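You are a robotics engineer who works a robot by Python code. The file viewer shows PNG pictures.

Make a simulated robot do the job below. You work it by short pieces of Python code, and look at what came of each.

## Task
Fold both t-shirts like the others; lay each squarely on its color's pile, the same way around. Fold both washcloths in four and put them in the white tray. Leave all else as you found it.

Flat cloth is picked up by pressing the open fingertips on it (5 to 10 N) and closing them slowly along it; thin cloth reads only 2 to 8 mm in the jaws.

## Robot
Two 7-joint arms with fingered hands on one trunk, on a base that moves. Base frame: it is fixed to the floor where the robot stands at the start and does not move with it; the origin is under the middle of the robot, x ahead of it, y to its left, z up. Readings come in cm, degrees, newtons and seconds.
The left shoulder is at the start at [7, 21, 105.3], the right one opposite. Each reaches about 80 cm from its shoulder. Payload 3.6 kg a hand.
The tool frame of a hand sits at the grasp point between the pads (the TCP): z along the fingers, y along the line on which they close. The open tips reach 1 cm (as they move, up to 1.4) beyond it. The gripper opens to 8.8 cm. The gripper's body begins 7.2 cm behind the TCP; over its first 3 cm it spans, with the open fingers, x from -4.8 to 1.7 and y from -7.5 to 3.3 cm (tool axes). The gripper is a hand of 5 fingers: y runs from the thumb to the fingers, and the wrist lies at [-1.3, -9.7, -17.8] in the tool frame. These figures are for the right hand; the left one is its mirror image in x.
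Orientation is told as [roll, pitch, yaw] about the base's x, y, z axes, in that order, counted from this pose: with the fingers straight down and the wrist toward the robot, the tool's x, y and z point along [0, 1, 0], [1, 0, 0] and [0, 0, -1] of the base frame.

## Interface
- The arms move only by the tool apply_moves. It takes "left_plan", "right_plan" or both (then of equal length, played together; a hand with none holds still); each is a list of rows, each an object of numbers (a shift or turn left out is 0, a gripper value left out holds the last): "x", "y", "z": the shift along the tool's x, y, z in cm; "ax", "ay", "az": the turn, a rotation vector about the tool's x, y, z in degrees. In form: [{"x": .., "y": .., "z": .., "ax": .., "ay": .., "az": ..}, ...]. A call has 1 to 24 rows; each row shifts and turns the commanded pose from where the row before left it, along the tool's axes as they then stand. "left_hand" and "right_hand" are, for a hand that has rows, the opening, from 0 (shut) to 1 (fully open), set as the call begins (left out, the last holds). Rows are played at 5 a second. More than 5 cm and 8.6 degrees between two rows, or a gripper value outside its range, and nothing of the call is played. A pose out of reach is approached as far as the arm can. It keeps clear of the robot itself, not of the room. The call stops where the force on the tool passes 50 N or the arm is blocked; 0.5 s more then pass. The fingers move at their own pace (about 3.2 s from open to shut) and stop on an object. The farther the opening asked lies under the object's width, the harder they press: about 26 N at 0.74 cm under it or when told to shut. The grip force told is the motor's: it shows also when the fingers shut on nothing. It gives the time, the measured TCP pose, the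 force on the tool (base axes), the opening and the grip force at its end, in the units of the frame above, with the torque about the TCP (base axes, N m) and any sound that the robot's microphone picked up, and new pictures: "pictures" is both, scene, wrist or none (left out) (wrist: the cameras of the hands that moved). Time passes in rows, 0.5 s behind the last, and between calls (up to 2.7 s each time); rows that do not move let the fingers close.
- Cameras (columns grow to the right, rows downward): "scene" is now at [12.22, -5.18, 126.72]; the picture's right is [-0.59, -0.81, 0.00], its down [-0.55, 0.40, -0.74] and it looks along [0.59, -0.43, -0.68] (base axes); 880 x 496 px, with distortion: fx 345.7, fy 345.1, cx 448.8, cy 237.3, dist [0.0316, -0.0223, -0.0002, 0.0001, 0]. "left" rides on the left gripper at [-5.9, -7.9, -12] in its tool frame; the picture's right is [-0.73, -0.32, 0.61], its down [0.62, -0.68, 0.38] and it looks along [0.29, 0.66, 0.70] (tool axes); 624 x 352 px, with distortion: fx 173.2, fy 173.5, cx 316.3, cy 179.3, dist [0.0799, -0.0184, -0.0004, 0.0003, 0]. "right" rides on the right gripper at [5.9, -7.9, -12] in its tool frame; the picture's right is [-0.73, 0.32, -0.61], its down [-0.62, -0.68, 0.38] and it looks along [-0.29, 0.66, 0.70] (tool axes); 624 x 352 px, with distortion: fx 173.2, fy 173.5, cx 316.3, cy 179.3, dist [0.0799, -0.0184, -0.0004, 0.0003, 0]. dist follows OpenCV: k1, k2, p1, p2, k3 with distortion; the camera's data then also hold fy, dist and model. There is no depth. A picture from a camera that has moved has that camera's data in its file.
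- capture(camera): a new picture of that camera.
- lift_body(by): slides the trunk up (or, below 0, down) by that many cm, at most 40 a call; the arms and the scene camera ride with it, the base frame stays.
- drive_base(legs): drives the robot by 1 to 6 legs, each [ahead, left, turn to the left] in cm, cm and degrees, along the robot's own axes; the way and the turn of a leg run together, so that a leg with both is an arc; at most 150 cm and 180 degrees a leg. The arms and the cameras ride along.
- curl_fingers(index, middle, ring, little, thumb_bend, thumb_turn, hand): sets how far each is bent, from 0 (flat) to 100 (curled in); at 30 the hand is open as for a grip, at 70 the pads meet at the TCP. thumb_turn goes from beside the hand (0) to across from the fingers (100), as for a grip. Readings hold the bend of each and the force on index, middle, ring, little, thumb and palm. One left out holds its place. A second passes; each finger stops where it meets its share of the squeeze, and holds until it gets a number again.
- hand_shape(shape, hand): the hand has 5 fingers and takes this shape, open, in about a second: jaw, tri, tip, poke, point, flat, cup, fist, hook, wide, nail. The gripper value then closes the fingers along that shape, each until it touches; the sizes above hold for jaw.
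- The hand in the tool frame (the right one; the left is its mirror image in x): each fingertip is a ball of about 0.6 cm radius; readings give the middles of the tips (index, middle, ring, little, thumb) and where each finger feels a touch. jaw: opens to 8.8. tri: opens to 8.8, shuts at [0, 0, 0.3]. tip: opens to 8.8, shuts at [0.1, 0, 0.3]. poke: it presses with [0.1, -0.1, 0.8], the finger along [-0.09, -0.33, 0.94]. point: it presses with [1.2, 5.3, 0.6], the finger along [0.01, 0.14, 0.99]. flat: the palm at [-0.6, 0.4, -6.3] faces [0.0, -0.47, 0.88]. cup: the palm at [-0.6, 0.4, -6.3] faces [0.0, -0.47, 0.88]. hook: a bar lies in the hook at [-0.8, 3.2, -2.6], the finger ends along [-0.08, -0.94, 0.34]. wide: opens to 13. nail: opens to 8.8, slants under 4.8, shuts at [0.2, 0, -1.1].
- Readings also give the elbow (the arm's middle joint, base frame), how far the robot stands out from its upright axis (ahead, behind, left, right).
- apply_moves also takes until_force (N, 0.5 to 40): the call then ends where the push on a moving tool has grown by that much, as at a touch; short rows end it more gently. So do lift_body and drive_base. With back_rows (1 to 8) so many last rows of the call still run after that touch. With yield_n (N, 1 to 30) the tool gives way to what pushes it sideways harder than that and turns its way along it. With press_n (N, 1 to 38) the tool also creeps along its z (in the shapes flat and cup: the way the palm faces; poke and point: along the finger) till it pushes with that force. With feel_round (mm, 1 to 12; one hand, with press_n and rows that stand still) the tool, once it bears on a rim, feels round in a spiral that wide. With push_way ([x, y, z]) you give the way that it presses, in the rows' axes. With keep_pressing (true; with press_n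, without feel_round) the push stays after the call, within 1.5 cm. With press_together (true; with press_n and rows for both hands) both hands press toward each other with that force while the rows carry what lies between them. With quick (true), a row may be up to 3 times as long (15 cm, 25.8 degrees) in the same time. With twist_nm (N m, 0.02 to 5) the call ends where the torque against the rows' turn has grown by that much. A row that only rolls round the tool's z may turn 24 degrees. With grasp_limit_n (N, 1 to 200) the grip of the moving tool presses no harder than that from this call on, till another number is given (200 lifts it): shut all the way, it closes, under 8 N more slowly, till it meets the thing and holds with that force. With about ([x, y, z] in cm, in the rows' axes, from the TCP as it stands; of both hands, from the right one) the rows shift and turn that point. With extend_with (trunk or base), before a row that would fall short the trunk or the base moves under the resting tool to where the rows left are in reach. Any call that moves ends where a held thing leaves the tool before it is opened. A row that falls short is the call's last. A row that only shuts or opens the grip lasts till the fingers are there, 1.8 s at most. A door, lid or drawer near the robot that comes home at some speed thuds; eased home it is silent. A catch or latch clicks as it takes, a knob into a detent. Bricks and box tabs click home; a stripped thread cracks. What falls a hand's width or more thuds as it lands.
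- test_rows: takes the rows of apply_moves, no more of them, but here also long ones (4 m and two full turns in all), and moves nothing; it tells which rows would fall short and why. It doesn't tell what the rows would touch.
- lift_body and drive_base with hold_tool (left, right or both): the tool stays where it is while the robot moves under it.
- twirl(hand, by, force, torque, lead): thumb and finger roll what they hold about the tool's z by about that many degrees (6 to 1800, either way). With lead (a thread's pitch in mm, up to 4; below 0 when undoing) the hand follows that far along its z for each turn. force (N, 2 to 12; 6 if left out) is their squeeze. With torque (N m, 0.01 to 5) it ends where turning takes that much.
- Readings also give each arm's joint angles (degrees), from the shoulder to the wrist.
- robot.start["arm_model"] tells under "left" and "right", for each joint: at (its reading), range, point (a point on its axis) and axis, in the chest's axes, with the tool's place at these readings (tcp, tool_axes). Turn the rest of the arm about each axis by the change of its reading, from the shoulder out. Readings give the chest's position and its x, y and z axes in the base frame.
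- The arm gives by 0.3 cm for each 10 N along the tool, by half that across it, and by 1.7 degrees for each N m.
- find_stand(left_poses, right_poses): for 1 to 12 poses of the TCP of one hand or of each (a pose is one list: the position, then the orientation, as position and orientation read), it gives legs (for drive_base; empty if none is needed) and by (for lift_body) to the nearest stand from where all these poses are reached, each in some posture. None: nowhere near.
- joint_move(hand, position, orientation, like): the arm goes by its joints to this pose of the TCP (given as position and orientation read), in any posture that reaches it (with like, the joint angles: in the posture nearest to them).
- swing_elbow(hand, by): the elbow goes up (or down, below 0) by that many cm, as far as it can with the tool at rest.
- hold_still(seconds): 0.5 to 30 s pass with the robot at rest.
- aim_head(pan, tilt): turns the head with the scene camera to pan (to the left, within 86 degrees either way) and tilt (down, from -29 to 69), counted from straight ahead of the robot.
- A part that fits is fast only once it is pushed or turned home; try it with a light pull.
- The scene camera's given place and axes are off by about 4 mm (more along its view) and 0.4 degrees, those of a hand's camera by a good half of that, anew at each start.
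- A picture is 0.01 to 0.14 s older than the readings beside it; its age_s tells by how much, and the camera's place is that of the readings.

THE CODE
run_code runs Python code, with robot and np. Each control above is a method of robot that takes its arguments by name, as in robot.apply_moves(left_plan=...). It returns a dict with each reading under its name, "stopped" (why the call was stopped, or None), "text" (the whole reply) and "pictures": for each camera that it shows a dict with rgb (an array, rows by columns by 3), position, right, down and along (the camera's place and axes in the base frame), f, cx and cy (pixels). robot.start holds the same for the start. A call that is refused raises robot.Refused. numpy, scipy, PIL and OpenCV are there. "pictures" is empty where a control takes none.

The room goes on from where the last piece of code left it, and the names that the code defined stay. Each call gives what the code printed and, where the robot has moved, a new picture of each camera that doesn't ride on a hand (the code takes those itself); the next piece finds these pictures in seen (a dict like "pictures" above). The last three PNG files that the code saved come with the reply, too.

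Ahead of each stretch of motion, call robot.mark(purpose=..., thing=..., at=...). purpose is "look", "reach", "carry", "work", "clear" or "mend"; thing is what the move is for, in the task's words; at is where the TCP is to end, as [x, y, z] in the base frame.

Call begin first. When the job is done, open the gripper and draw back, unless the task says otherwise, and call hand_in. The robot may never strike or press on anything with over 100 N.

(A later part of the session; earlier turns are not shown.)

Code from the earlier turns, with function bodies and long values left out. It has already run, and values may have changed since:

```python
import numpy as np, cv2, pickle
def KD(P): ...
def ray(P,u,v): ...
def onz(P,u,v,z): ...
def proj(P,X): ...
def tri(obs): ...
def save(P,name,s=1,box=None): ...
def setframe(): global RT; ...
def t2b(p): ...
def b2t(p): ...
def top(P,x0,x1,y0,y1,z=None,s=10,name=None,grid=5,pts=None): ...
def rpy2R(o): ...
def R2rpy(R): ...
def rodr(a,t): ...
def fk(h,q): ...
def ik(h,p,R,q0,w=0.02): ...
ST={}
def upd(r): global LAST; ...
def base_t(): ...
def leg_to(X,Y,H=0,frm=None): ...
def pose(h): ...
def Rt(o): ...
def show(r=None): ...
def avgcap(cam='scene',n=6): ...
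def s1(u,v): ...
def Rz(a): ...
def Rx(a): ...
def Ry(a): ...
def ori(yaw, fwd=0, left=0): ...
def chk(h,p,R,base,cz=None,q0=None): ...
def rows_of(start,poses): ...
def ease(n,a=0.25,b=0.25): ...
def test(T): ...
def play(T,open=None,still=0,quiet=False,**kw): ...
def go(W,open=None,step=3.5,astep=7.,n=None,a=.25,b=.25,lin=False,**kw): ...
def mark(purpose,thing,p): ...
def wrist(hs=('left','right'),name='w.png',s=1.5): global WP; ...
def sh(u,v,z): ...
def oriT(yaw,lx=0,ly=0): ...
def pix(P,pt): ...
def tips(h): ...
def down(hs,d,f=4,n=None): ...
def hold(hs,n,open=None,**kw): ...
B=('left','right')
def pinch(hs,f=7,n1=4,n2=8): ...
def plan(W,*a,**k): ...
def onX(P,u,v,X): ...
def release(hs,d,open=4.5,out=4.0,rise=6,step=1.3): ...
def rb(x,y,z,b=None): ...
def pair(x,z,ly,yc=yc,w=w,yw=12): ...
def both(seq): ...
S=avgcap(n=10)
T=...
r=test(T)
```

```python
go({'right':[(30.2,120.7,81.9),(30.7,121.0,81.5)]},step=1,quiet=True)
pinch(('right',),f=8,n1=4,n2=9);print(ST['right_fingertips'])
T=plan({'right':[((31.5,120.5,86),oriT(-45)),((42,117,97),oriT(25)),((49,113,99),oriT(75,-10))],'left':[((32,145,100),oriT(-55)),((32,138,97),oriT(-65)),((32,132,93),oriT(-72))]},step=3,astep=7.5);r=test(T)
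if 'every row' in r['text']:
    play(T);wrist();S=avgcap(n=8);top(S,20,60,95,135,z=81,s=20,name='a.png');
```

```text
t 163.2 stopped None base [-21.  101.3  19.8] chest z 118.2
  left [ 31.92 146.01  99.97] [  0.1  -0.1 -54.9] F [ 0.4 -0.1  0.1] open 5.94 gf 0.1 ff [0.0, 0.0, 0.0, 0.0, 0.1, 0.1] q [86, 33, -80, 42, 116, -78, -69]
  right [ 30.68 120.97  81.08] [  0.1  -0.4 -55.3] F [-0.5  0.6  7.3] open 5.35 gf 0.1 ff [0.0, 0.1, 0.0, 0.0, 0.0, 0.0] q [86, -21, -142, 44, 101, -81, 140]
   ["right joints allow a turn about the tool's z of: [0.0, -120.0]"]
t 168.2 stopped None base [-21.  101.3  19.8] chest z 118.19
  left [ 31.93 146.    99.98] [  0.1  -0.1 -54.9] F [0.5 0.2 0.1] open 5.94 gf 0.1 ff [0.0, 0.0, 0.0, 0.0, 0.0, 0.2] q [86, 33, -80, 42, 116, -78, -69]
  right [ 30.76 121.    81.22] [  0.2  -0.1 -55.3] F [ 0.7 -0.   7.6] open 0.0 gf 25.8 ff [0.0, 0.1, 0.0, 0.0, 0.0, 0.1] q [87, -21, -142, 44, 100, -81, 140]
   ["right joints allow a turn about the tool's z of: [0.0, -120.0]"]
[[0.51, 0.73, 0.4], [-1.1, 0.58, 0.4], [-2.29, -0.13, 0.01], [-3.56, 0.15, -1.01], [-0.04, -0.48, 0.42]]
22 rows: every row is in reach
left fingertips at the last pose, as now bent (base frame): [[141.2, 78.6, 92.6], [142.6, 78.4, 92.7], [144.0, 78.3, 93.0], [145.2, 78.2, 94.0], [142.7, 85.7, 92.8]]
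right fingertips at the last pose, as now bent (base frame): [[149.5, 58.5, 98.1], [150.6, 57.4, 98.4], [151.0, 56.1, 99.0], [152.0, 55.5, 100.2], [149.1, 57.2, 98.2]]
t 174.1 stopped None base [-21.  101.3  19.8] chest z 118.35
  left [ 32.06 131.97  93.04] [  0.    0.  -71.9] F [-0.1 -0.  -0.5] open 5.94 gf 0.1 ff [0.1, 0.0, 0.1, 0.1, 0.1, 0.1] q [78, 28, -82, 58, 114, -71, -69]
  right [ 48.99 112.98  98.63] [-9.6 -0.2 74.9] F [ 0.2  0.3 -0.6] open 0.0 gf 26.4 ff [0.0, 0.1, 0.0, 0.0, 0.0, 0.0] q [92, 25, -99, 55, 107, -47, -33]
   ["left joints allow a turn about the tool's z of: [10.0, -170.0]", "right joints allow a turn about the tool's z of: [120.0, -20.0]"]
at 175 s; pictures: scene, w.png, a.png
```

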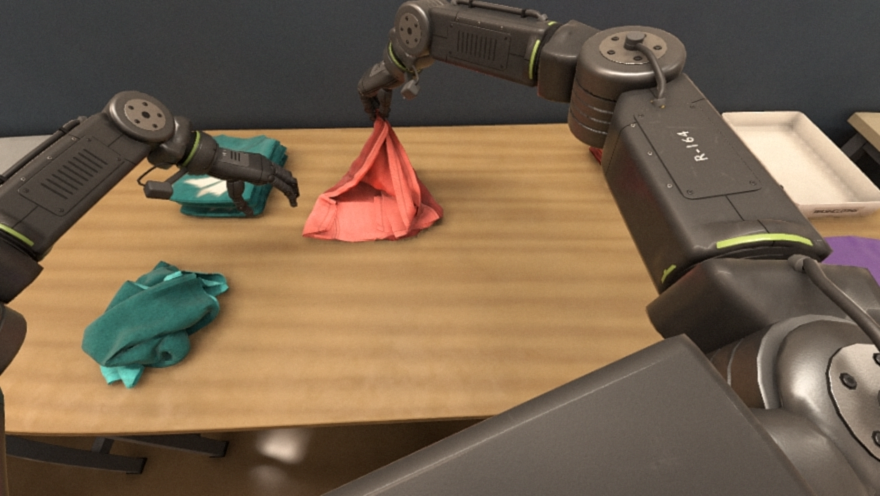

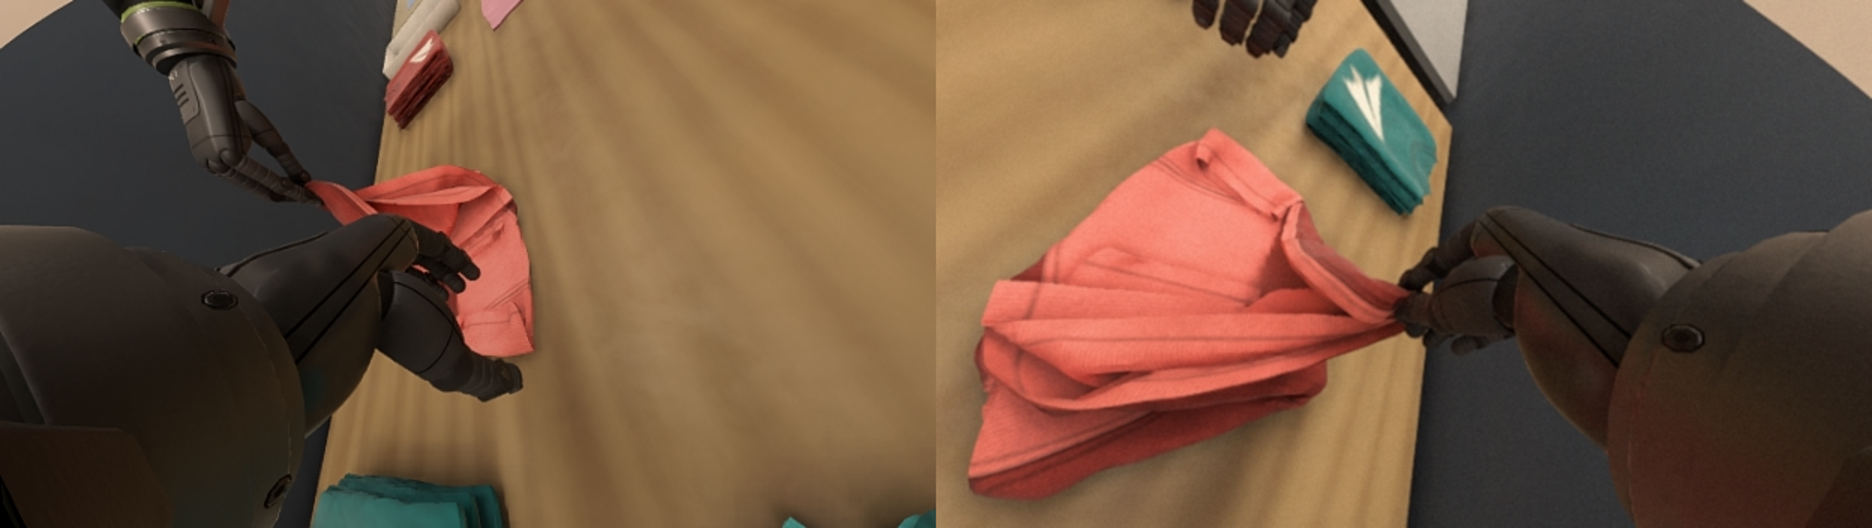

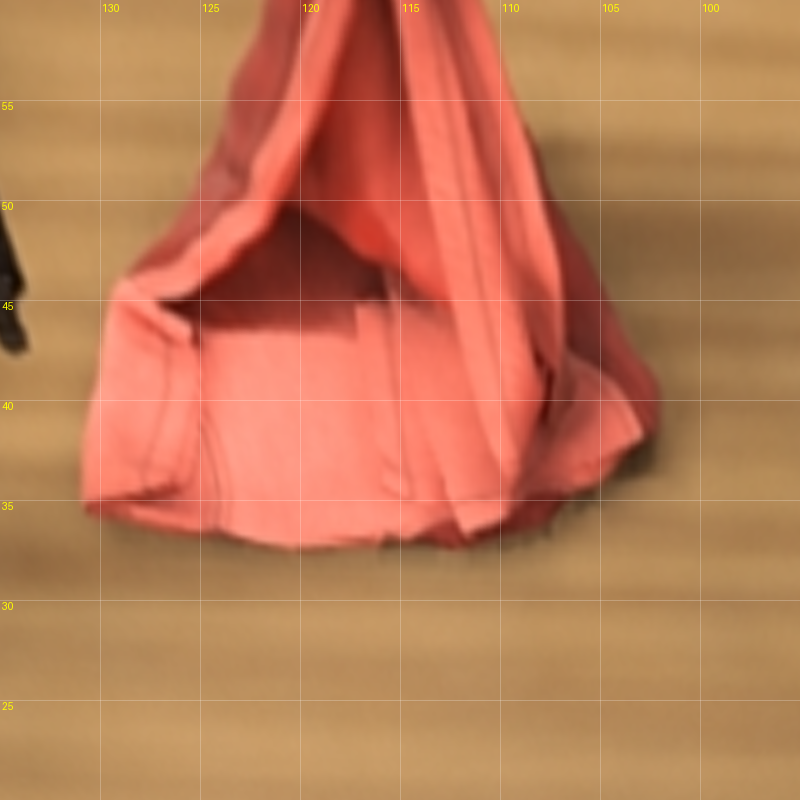

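```python
go({'left':[((35.8,128.6,85),oriT(-80)),(36.2,128.0,81.8)]},step=3,open=5.6,quiet=True)
pinch(('left',),f=8,n1=4,n2=9);print(ST['left_fingertips'])
T=plan({'left':[((33,124,90),oriT(-82,0,5)),((20,106,106),oriT(-88,0,30)),((13.5,92,122.5),oriT(-90,0,50))],'right':[((49,112,101),oriT(78,-10,3)),((48.5,102,109),oriT(88,-12,20)),((47.5,90,120),oriT(90,-15,35))]},step=3.2,astep=7);r=test(T)
wrist()
```

```text
t 178.5 stopped None base [-21.  101.3  19.8] chest z 118.33
  left [ 35.48 128.89  85.6 ] [ -0.1   0.  -79.2] F [ 0.  -0.3  0. ] open 5.6 gf 0.0 ff [0.0, 0.0, 0.0, 0.0, 0.1, 0.0] q [75, 0, -79, 9, 114, -79, -98]
  right [ 49.02 112.88  98.6 ] [-9.6 -0.2 74.9] F [ 0.3  0.1 -0.1] open 0.0 gf 25.8 ff [0.0, 0.0, 0.0, 0.0, 0.0, 0.0] q [92, 25, -99, 56, 107, -47, -33]
   ['left hand out of reach, approached as far as the arm can: row 2 (row 2: joint 6 at its end (1 is at the shoulder); short by 0.0 cm and 0.0 degrees)', "left joints allow a turn about the tool's z of: [0.0, 0.0]"]
t 181.5 stopped None base [-21.  101.3  19.8] chest z 118.33
  left [ 35.31 128.8   85.05] [ -0.1   0.  -79.3] F [-0.1 -0.   0.5] open 0.0 gf 3.0 ff [0.1, 0.0, 0.0, 0.1, 0.0, 0.0] q [74, 0, -79, 8, 114, -79, -99]
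  right [ 49.02 112.87  98.6 ] [-9.6 -0.2 74.9] F [ 0.3  0.4 -0.3] open 0.0 gf 26.5 ff [0.0, 0.0, 0.0, 0.0, 0.0, 0.0] q [92, 25, -99, 56, 107, -47, -33]
   ['left hand out of reach, approached as far as the arm can: row 3 (row 3: the arm is stretched; short by 0.0 cm and 0.0 degrees)', "left joints allow a turn about the tool's z of: [0.0, -170.0]"]
[[-0.45, 0.35, 0.38], [0.98, 0.08, 0.3], [2.35, 0.31, 0.05], [3.53, 0.44, -1.03], [0.04, -0.42, 0.2]]
22 rows: every row is in reach
left fingertips at the last pose, as now bent (base frame): [[107.6, 53.8, 122.5], [109.0, 53.3, 122.4], [110.2, 52.8, 122.7], [111.7, 52.9, 123.5], [108.3, 54.1, 122.1]]
right fingertips at the last pose, as now bent (base frame): [[138.1, 39.2, 120.1], [139.0, 37.2, 120.2], [140.1, 36.7, 120.6], [140.9, 35.9, 121.8], [138.3, 38.1, 120.2]]
at 182 s; pictures: scene, w.png
```

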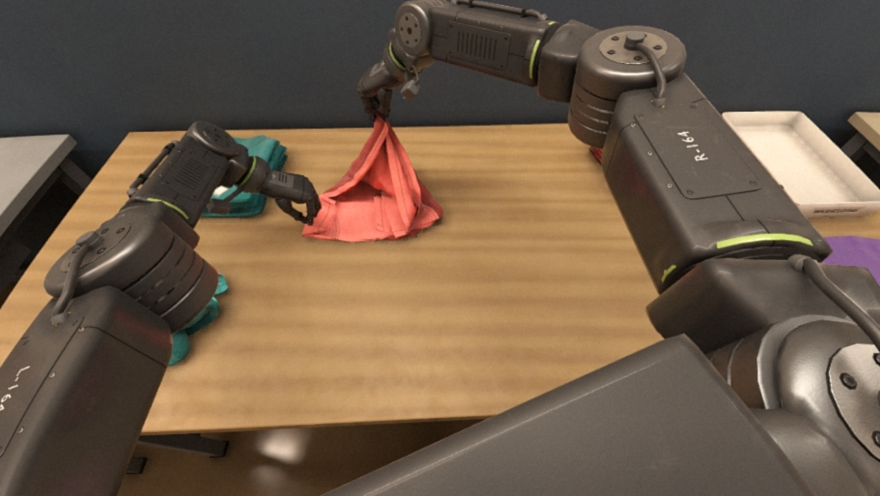

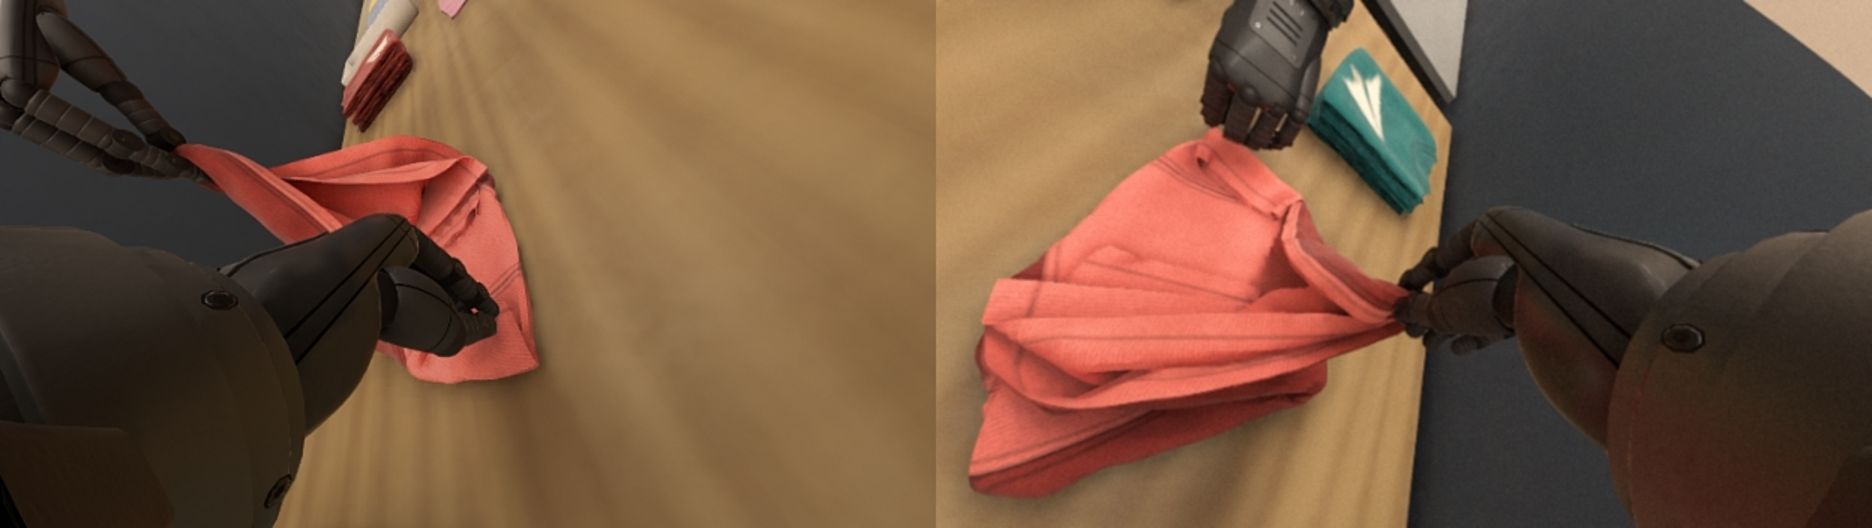

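```python
class Short(Exception): pass
def reach_ok(T,verbose=False):
    n=len(next(iter(T.values())));k=int(np.ceil(n/24))
    idx=sorted(set(list(range(k-1,n,k))+[n-1]))[-24:]
    r=robot.test_rows(**{h+'_plan':rows_of(pose(h),[T[h][i] for i in idx]) for h in T})
    ok='every row is in reach' in r['text']
    if verbose or not ok: print(n,'rows:',r['text'].split('\n')[0])
    return ok
def go(W,open=None,step=3.5,astep=7.,n=None,a=.25,b=.25,lin=False,force=False,**kw):
    T=plan(W,step,astep,n,a,b,lin)
    if not reach_ok(T) and not force: raise Short('not played')
    r=play(T,open=open,**kw)
    if 'out of reach' in r['text']:
        show();raise Short('fell short')
    return r
def can(W,**k): return reach_ok(plan(W,**k),True)
def pinch(hs,f=8,n1=4,n2=9,q=True):
    for i in range(3):
        upd(robot.apply_moves(**{h+'_plan':[{'x':0.}]*(n1 if i==0 else 3) for h in hs},press_n=f))
        if all(ST[h+'_contact_force'][2]>0.55*f for h in hs): break
    else:
        show();raise Short('no contact')
    if not q: show()
    r=hold(hs,n2,open=0,press_n=f)
    for h in hs: print('  ',h,'tips',ST[h+'_fingertips'])
    return r
for yw,lx in ((-65,10),(-60,12),(-55,10),(-70,18)):
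    print(yw,lx,chk('left',(36.2,128,81),oriT(yw,lx),base_t()));can({'left':[((35.6,128.5,85.5),oriT(yw,lx)),(36.2,128,80.8)]})
```

```text
-65 10 (0.0, [64, 16, -75, 47, 98, -52, -72])
5 rows: every row is in reach
-60 12 (0.0, [62, 19, -73, 54, 90, -48, -62])
6 rows: every row is in reach
-55 10 (0.0, [62, 19, -74, 55, 87, -47, -54])
7 rows: every row is in reach
-70 18 (0.0, [61, 20, -73, 55, 93, -48, -76])
6 rows: every row is in reach
at 185 s; pictures: scene
```

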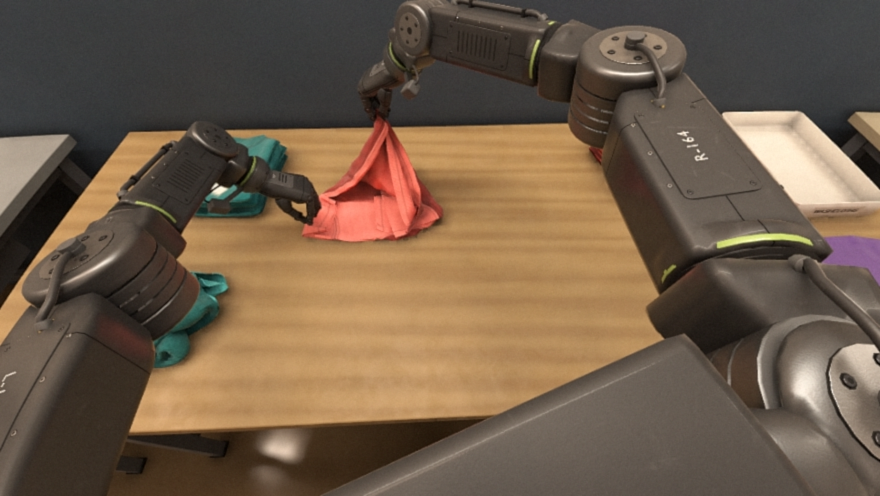

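```python
go({'left':[((36.3,128.2,85),oriT(-65,7)),(36.6,128.0,84),(36.6,128.0,81.8)]},n=12,open=5.8,quiet=True)
pinch(('left',),f=8)
W={'left':[((33,124,90),oriT(-72,5,5)),((20,106,106),oriT(-88,0,30)),((13.5,92,122.5),oriT(-90,0,50))],'right':[((49,112,101),oriT(78,-10,3)),((48.5,102,109),oriT(88,-12,20)),((47.0,90,120),oriT(90,-15,35))]}
go(W,step=3.2);wrist()
```

```text
t 194.3 stopped None base [-21.  101.3  19.8] chest z 118.35
  left [ 36.67 128.03  81.21] [  7.1  -0.5 -64.6] F [ 0.5 -0.3  8.2] open 0.0 gf 25.8 ff [0.0, 0.0, 0.0, 0.0, 0.0, 0.0] q [67, 15, -79, 42, 106, -54, -75]
  right [ 48.97 112.85  98.65] [-9.6 -0.3 74.9] F [ 0.4  0.2 -1. ] open 0.0 gf 25.6 ff [0.0, 0.0, 0.0, 0.0, 0.1, 0.0] q [92, 25, -99, 55, 107, -47, -33]
   ["left joints allow a turn about the tool's z of: [10.0, -30.0]"]
   left tips [[-0.3, 1.13, 0.41], [0.96, 0.54, 0.45], [2.34, -0.02, 0.02], [3.58, 0.19, -1.0], [-0.04, -0.52, 0.29]]
t 200.1 stopped None base [-21.  101.3  19.8] chest z 118.25
  left [ 13.47  91.79 122.01] [ -0.7 -49.3 -89.5] F [3.3 1.7 1.1] open 0.0 gf 26.2 ff [0.0, 0.0, 0.0, 0.0, 0.0, 0.0] q [82, 12, -67, 111, 117, -29, -24]
  right [ 47.02  90.18 120.05] [-17.8 -33.4 100.1] F [1.5 1.8 0.7] open 0.0 gf 26.2 ff [0.0, 0.0, 0.0, 0.0, 0.0, 0.1] q [92, 58, -67, 57, 142, -77, -79]
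   ["left joints allow a turn about the tool's z of: [90.0, -10.0]", "right joints allow a turn about the tool's z of: [180.0, 0.0]"]
at 200 s; pictures: scene, w.png
```

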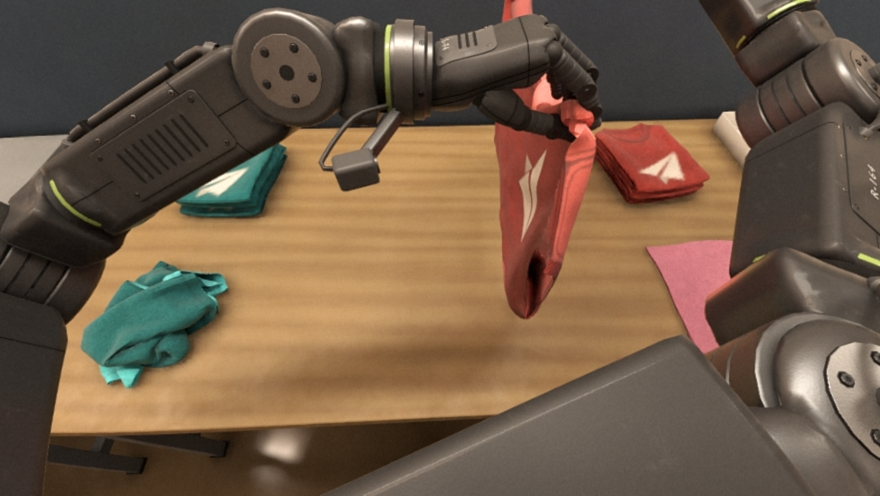

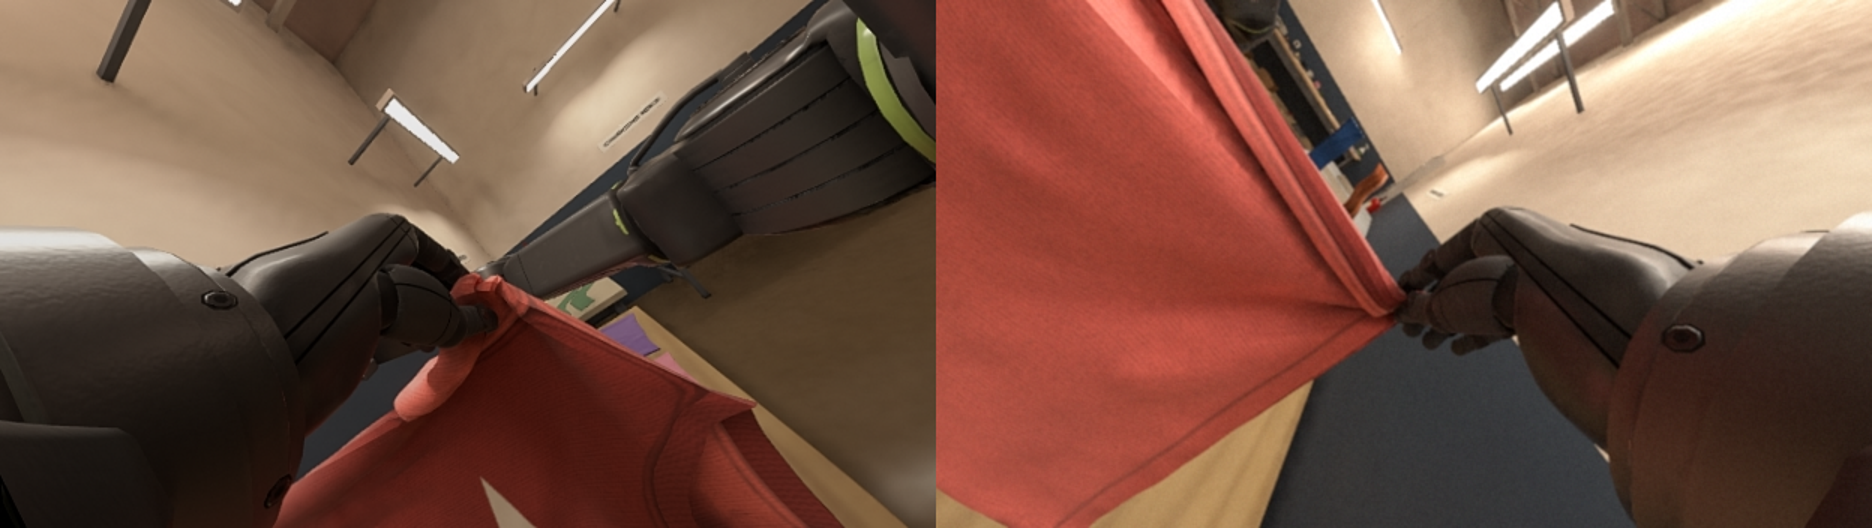

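```python
S=avgcap(n=10);save(S,'s.png',4.5,(450,90,650,340));
for X in (5,8,12,16): print(onX(S,527,318,X).round(1))
save(avgcap('right',6),'b.png',2.5)
```

```text
[  5.   94.  105.3]
[ 8.  92.2 97.9]
[12.  89.7 88.2]
[16.  87.2 78.4]
at 201 s; pictures: s.png, b.png
```

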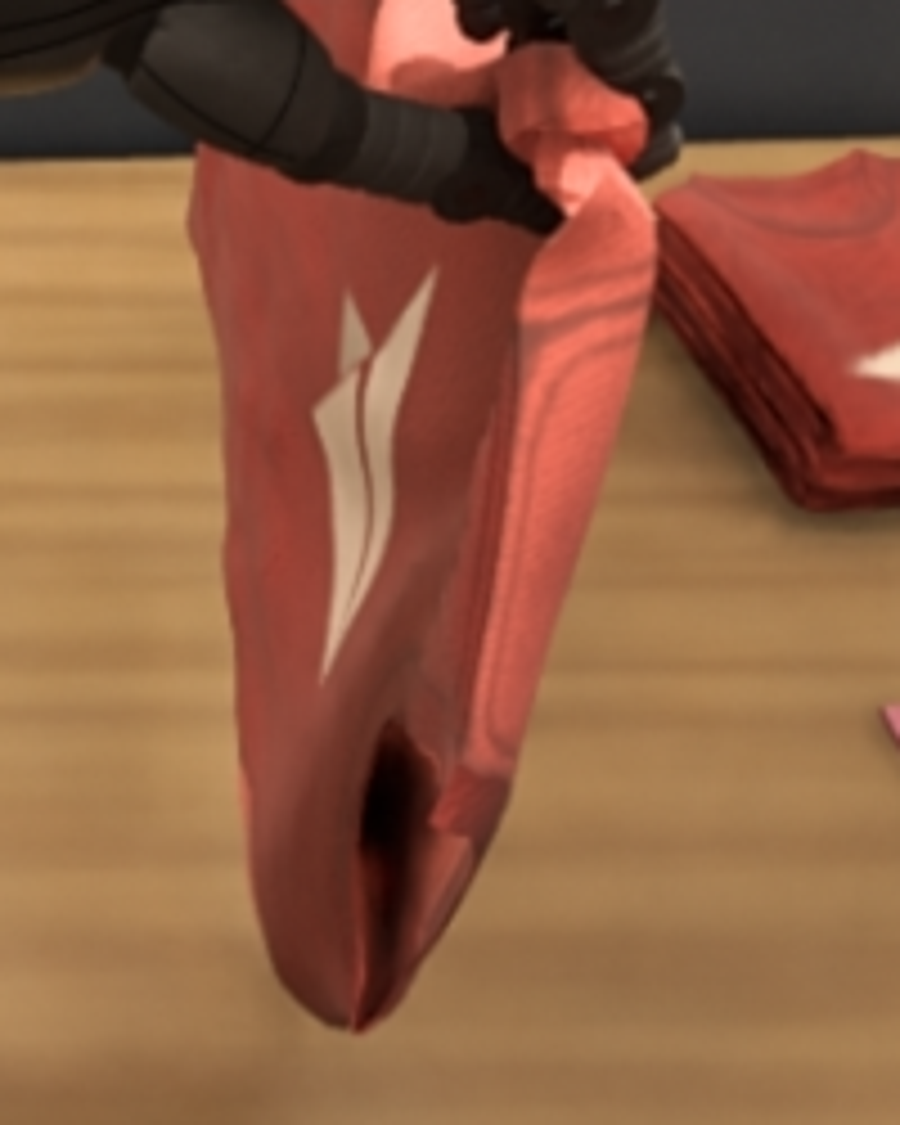

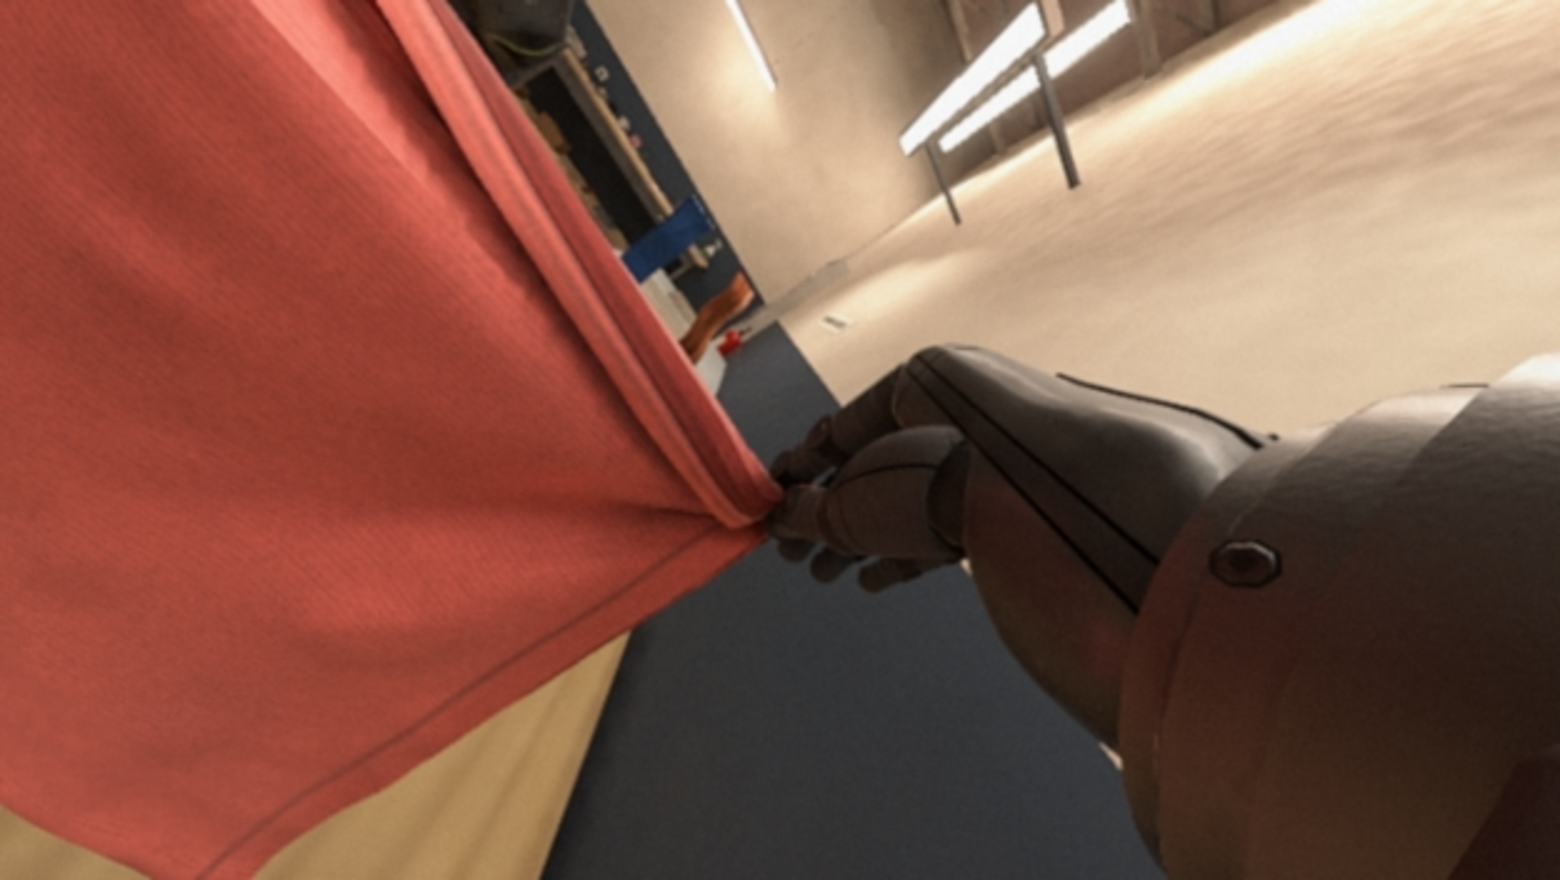

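```python
W={'left':[((11,97,117.5),oriT(-90,0,42)),((10.5,111,103),oriT(-90,0,20)),((10.5,126,87.5),oriT(-90,0,0))],'right':[((45.8,95.5,116),oriT(90,-17,35)),((45.5,110,102),oriT(90,-20,32)),((45.5,125.5,87.3),oriT(88,-24,30))]}
can(W,step=2.8)
print(chk('right',W['right'][-1][0],W['right'][-1][1],base_t()),chk('left',W['left'][-1][0],W['left'][-1][1],base_t()))
print(chk('left',(10.5,117,82.5),oriT(-90,0,-25),base_t()),chk('right',(45.5,117,82.5),oriT(88,-20,35),base_t()))
```

```text
22 rows: every row is in reach
(0.0, [57, 6, -45, 35, 106, -41, -102]) (0.0, [73, 55, -93, 113, 107, -57, -63])
(0.0, [84, 25, -114, 114, 77, -57, -18]) (0.0, [49, 10, -26, 31, 105, -55, -115])
at 201 s; pictures: scene
```

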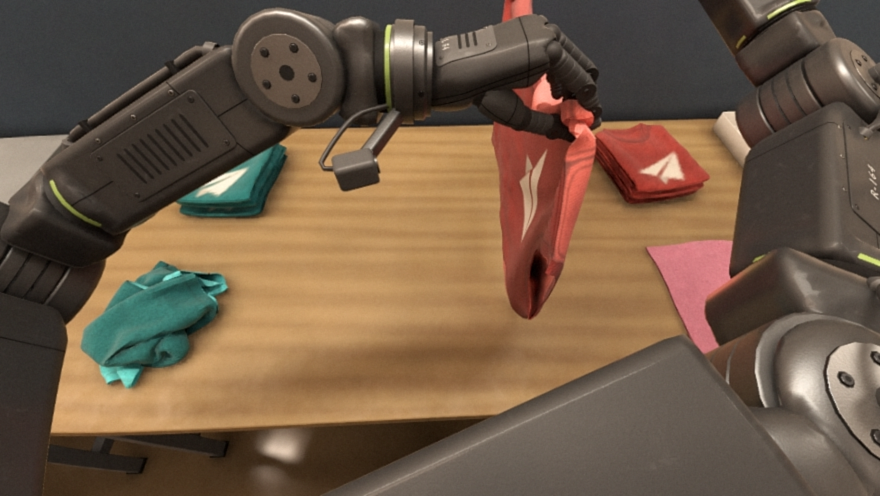

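```python
mark("work","red t-shirt, lay face down and fold left side in",(10.5,118,82.5))
go(W,step=2.8);wrist();S=avgcap(n=8);top(S,-2,55,82,137,z=80.4,s=18,name='a.png');top(WP['right'],-2,55,82,137,z=80.4,s=14,name='b.png');
```

```text
t 206.3 stopped None base [-21.  101.3  19.8] chest z 118.22
  left [ 10.68 125.88  87.33] [  0.3  -0.5 -90.2] F [ 1.6 -0.   0.1] open 0.0 gf 26.1 ff [0.0, 0.0, 0.1, 0.0, 0.0, 0.1] q [65, 55, -84, 113, 104, -61, -62]
  right [ 45.48 125.76  87.29] [-27.5 -27.2 101.4] F [0.2 1.7 0.6] open 0.0 gf 25.3 ff [0.0, 0.1, 0.0, 0.0, 0.0, 0.1] q [63, 10, -69, 37, 132, -33, -107]
   ["left joints allow a turn about the tool's z of: [150.0, -100.0]", "right joints allow a turn about the tool's z of: [60.0, -10.0]"]
at 206 s; pictures: scene, w.png, a.png, b.png
```

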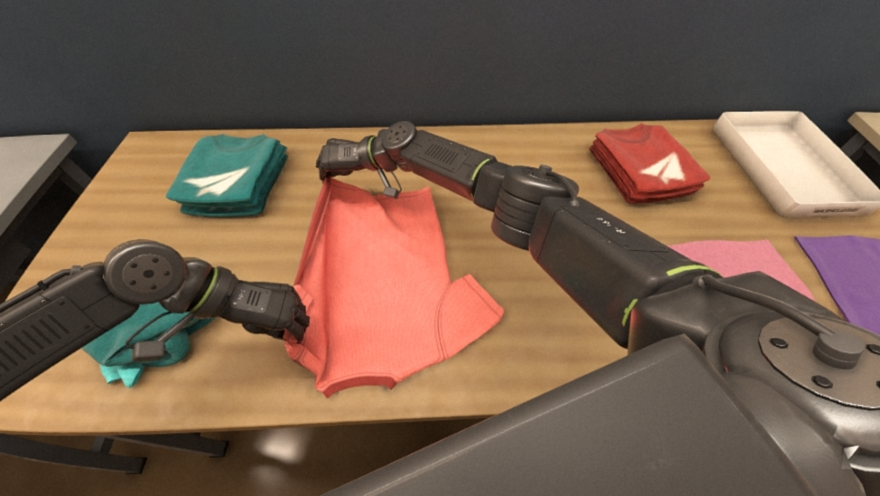

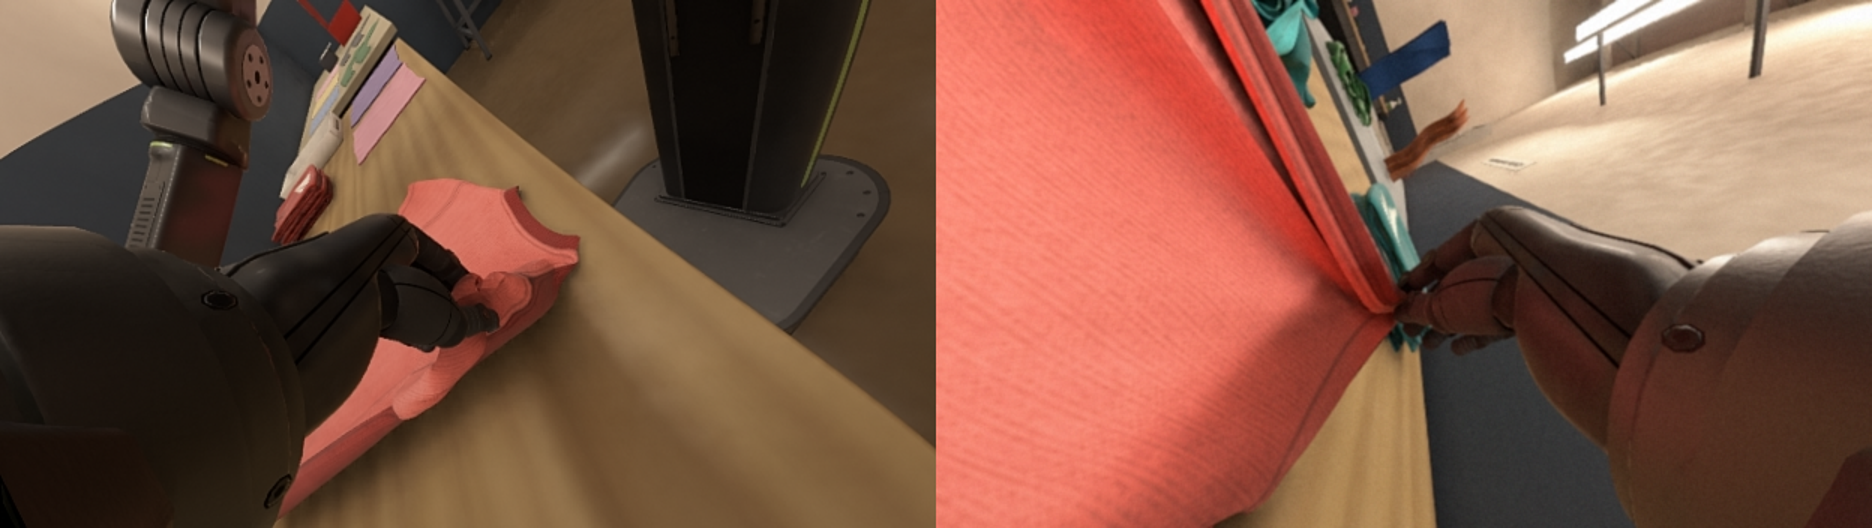

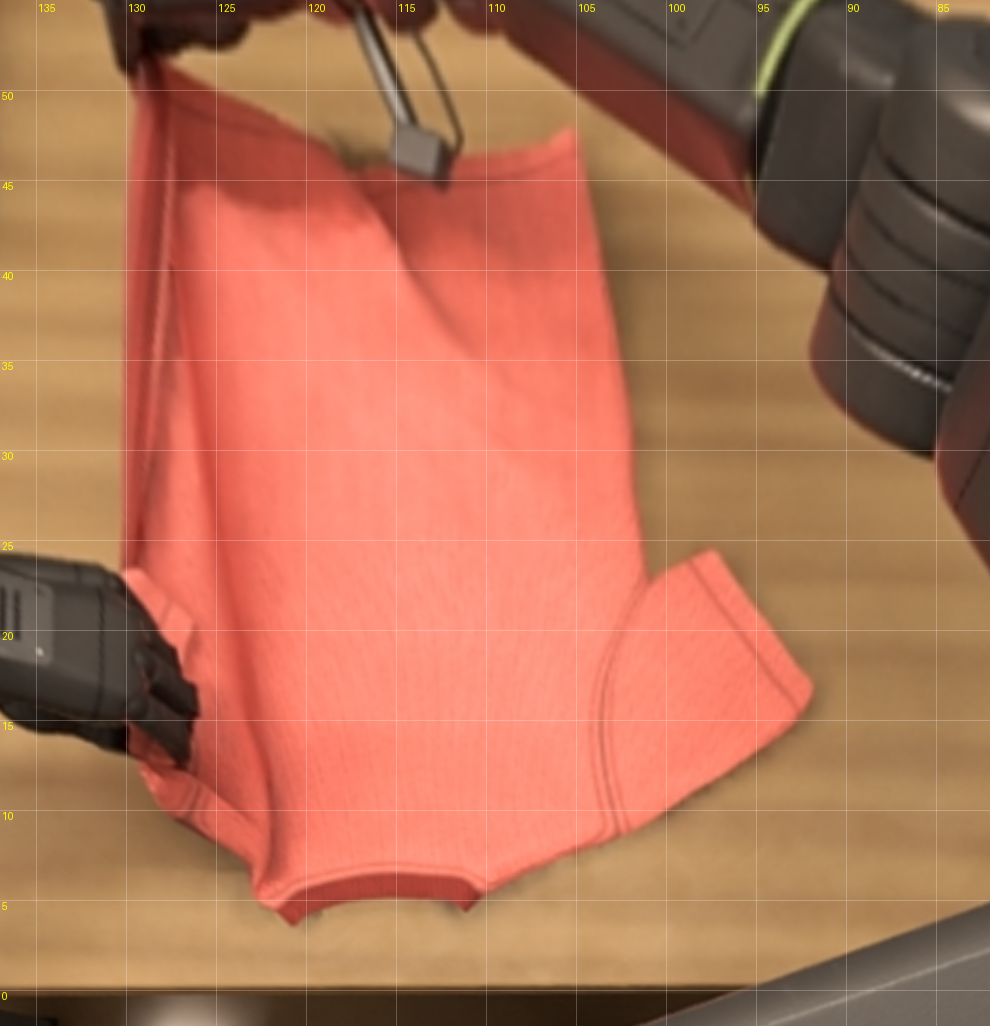

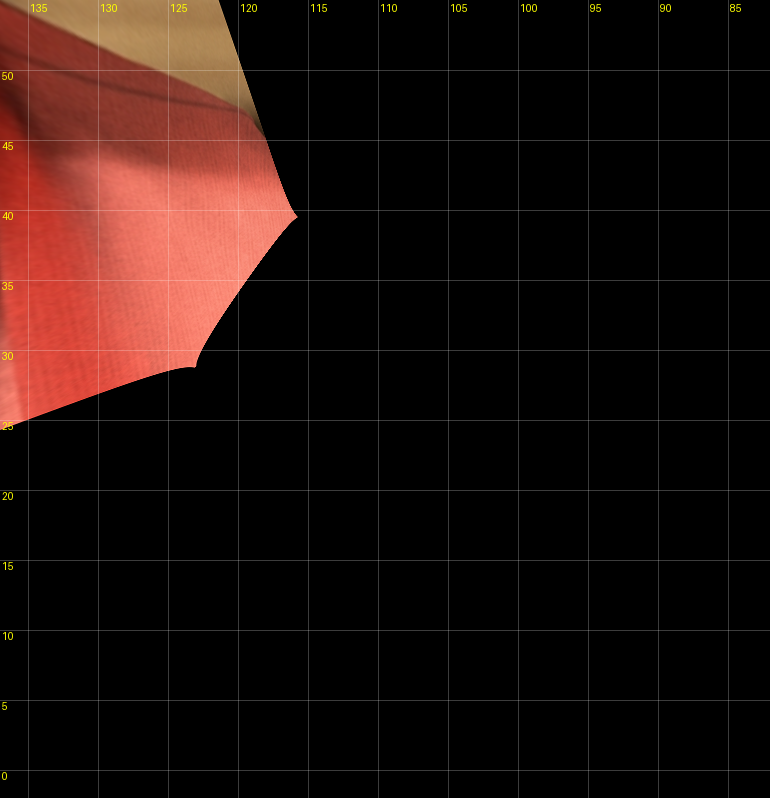

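```python
W={'left':[((10.7,125,87.3),oriT(-88,0,-5)),((11,122,85.5),oriT(-86,0,-18)),((11.3,120,82.6),oriT(-86,0,-25))],'right':[((45.8,127,85.5),oriT(90,-26,32)),((45.8,127.7,83.5),oriT(90,-28,35)),((45.8,127.7,82.6),oriT(90,-28,36))]}
if can(W,step=1.5,astep=5):
    go(W,step=1.5,astep=5);wrist();S=avgcap(n=8);top(S,-2,55,82,137,z=80.8,s=16,name='a.png');
```

```text
8 rows: right hand would fall short: row 2, 3, 4, 5 (row 2: the arm is stretched; short by 0.5 cm and 1.0 degrees; the last pose is in reach with the trunk moved by -10.0 cm; with extend_with the robot looks for a place from which the rows are in reach)
at 206 s; pictures: scene
```

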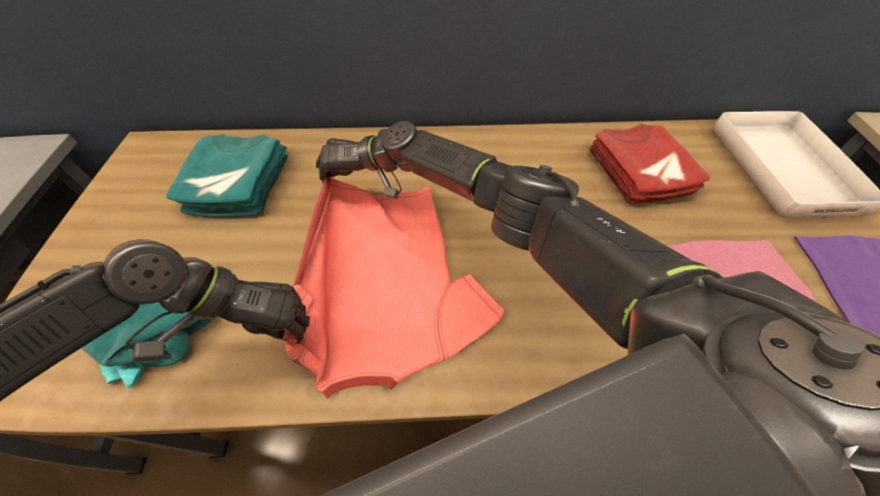

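```python
best=None
for yw,lx,ly in ((75,-22,30),(70,-22,28),(78,-30,28),(65,-20,25)):
    W={'left':[((10.7,125,87.3),oriT(-88,0,-5)),((11,122,85.5),oriT(-86,0,-18)),((11.3,120,82.6),oriT(-86,0,-25))],'right':[((45.7,126.5,86),oriT((88+yw)/2,lx,ly)),((45.8,127.5,84),oriT(yw,lx,ly)),((45.8,127.5,82.6),oriT(yw,lx,ly))]}
    print(yw,lx,ly,chk('right',W['right'][-1][0],W['right'][-1][1],base_t()))
    if can(W,step=1.5,astep=5) and best is None: best=W
if best:
    go(best,step=1.5,astep=5);wrist();S=avgcap(n=8);top(S,-2,55,82,137,z=80.8,s=16,name='a.png');
```

```text
75 -22 30 (0.0, [62, 3, -80, 27, -25, 19, 63])
8 rows: every row is in reach
70 -22 28 (0.0, [54, 3, -55, 36, 91, -17, -75])
9 rows: every row is in reach
78 -30 28 (0.0, [63, 5, -86, 32, -19, 14, 54])
9 rows: every row is in reach
65 -20 25 (0.0, [58, 5, -71, 40, 64, -12, -29])
10 rows: every row is in reach
t 208.6 stopped None base [-21.  101.3  19.8] chest z 118.28
  left [ 11.37 119.94  82.6 ] [ -0.1  25.2 -85.9] F [0.9 0.5 0.2] open 0.0 gf 25.9 ff [0.0, 0.0, 0.0, 0.1, 0.0, 0.0] q [71, 34, -98, 114, 72, -69, -23]
  right [ 45.83 127.52  82.54] [-25.1 -27.4  87.5] F [-0.9  1.6  1. ] open 0.0 gf 26.5 ff [0.0, 0.1, 0.0, 0.0, 0.0, 0.0] q [58, 3, -66, 29, 130, -20, -106]
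   ["left joints allow a turn about the tool's z of: [100.0, -50.0]", "right joints allow a turn about the tool's z of: [110.0, 0.0]"]
at 209 s; pictures: scene, w.png, a.png
```

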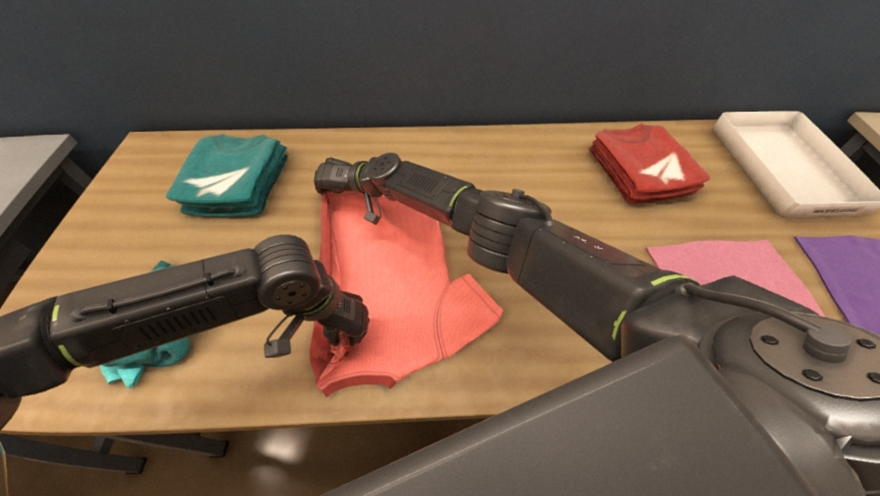

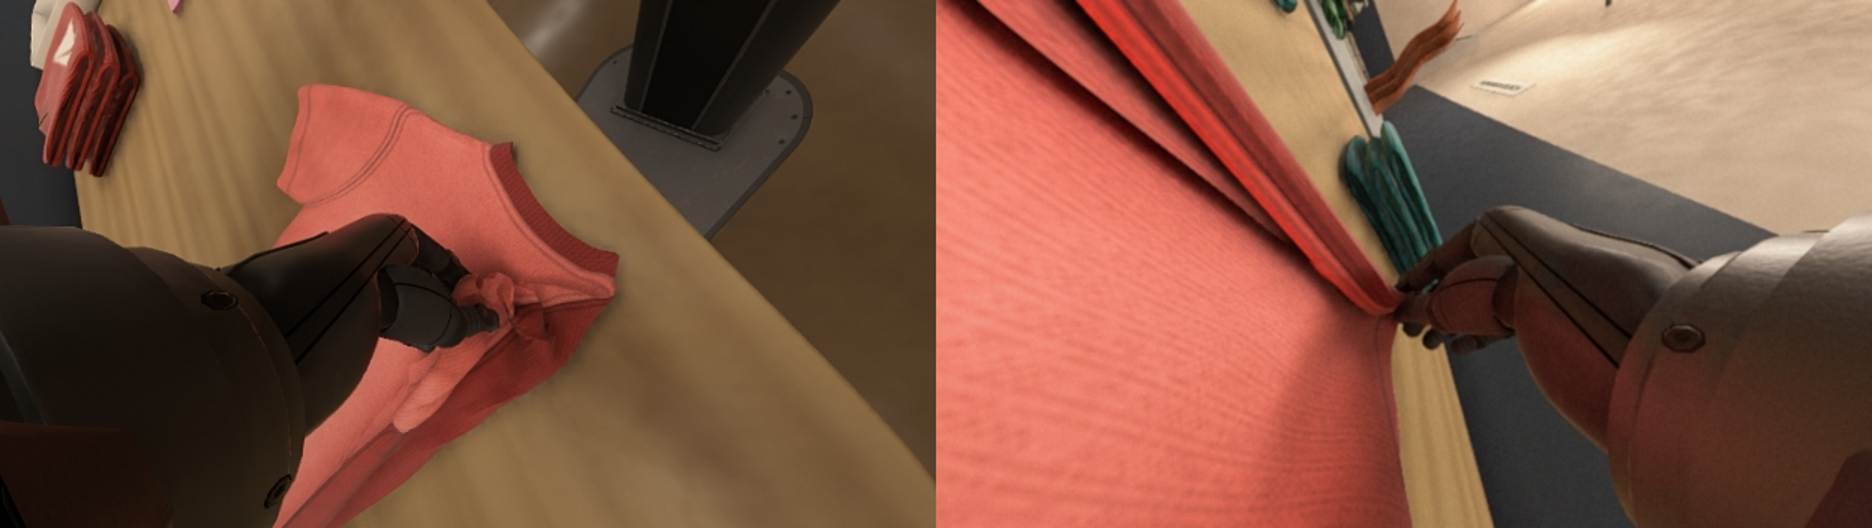

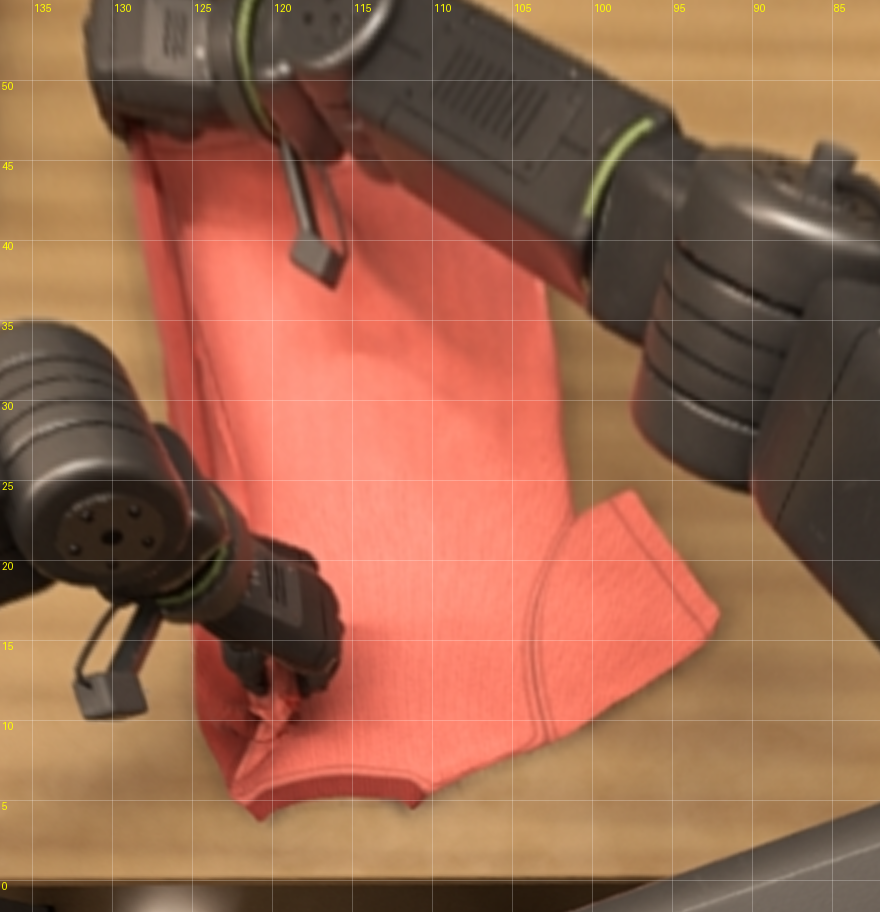

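```python
mark("clear","red t-shirt",(15,100,88))
release(B,(0.05,-1),open=4.0,out=6,rise=6.5,step=1.6)
mark("reach","red t-shirt, right sleeve and hem corner",(15,95,81.3))
go({'left':[((13,105,89.5),oriT(-86,0,-10)),((14.5,96,87),oriT(-84,0,0))],'right':[((46,114,90),oriT(85,-12,12)),((45.5,107.5,87),oriT(92,-3,0))]},step=3,open=5.6)
wrist();S=avgcap(n=8);top(S,-2,55,82,137,z=80.8,s=16,name='a.png');top(WP['right'],15,55,98,137,z=80.8,s=18,name='b.png');
```

```text
t 214.6 stopped None base [-21.  101.3  19.8] chest z 118.39
  left [14.51 95.96 86.95] [ -0.1   0.  -84. ] F [0.4 0.4 0.4] open 5.35 gf 0.2 ff [0.1, 0.0, 0.0, 0.1, 0.1, 0.0] q [72, 6, -98, 102, 75, -48, -8]
  right [ 45.57 107.47  87.04] [-3.  -0.2 92.1] F [-0.   0.3 -0.6] open 5.47 gf 0.1 ff [0.1, 0.1, 0.0, 0.0, 0.0, 0.1] q [84, 28, -108, 49, 135, -49, -72]
   ["left joints allow a turn about the tool's z of: [80.0, -60.0]", "right joints allow a turn about the tool's z of: [30.0, -10.0]"]
at 215 s; pictures: scene, w.png, a.png, b.png
```

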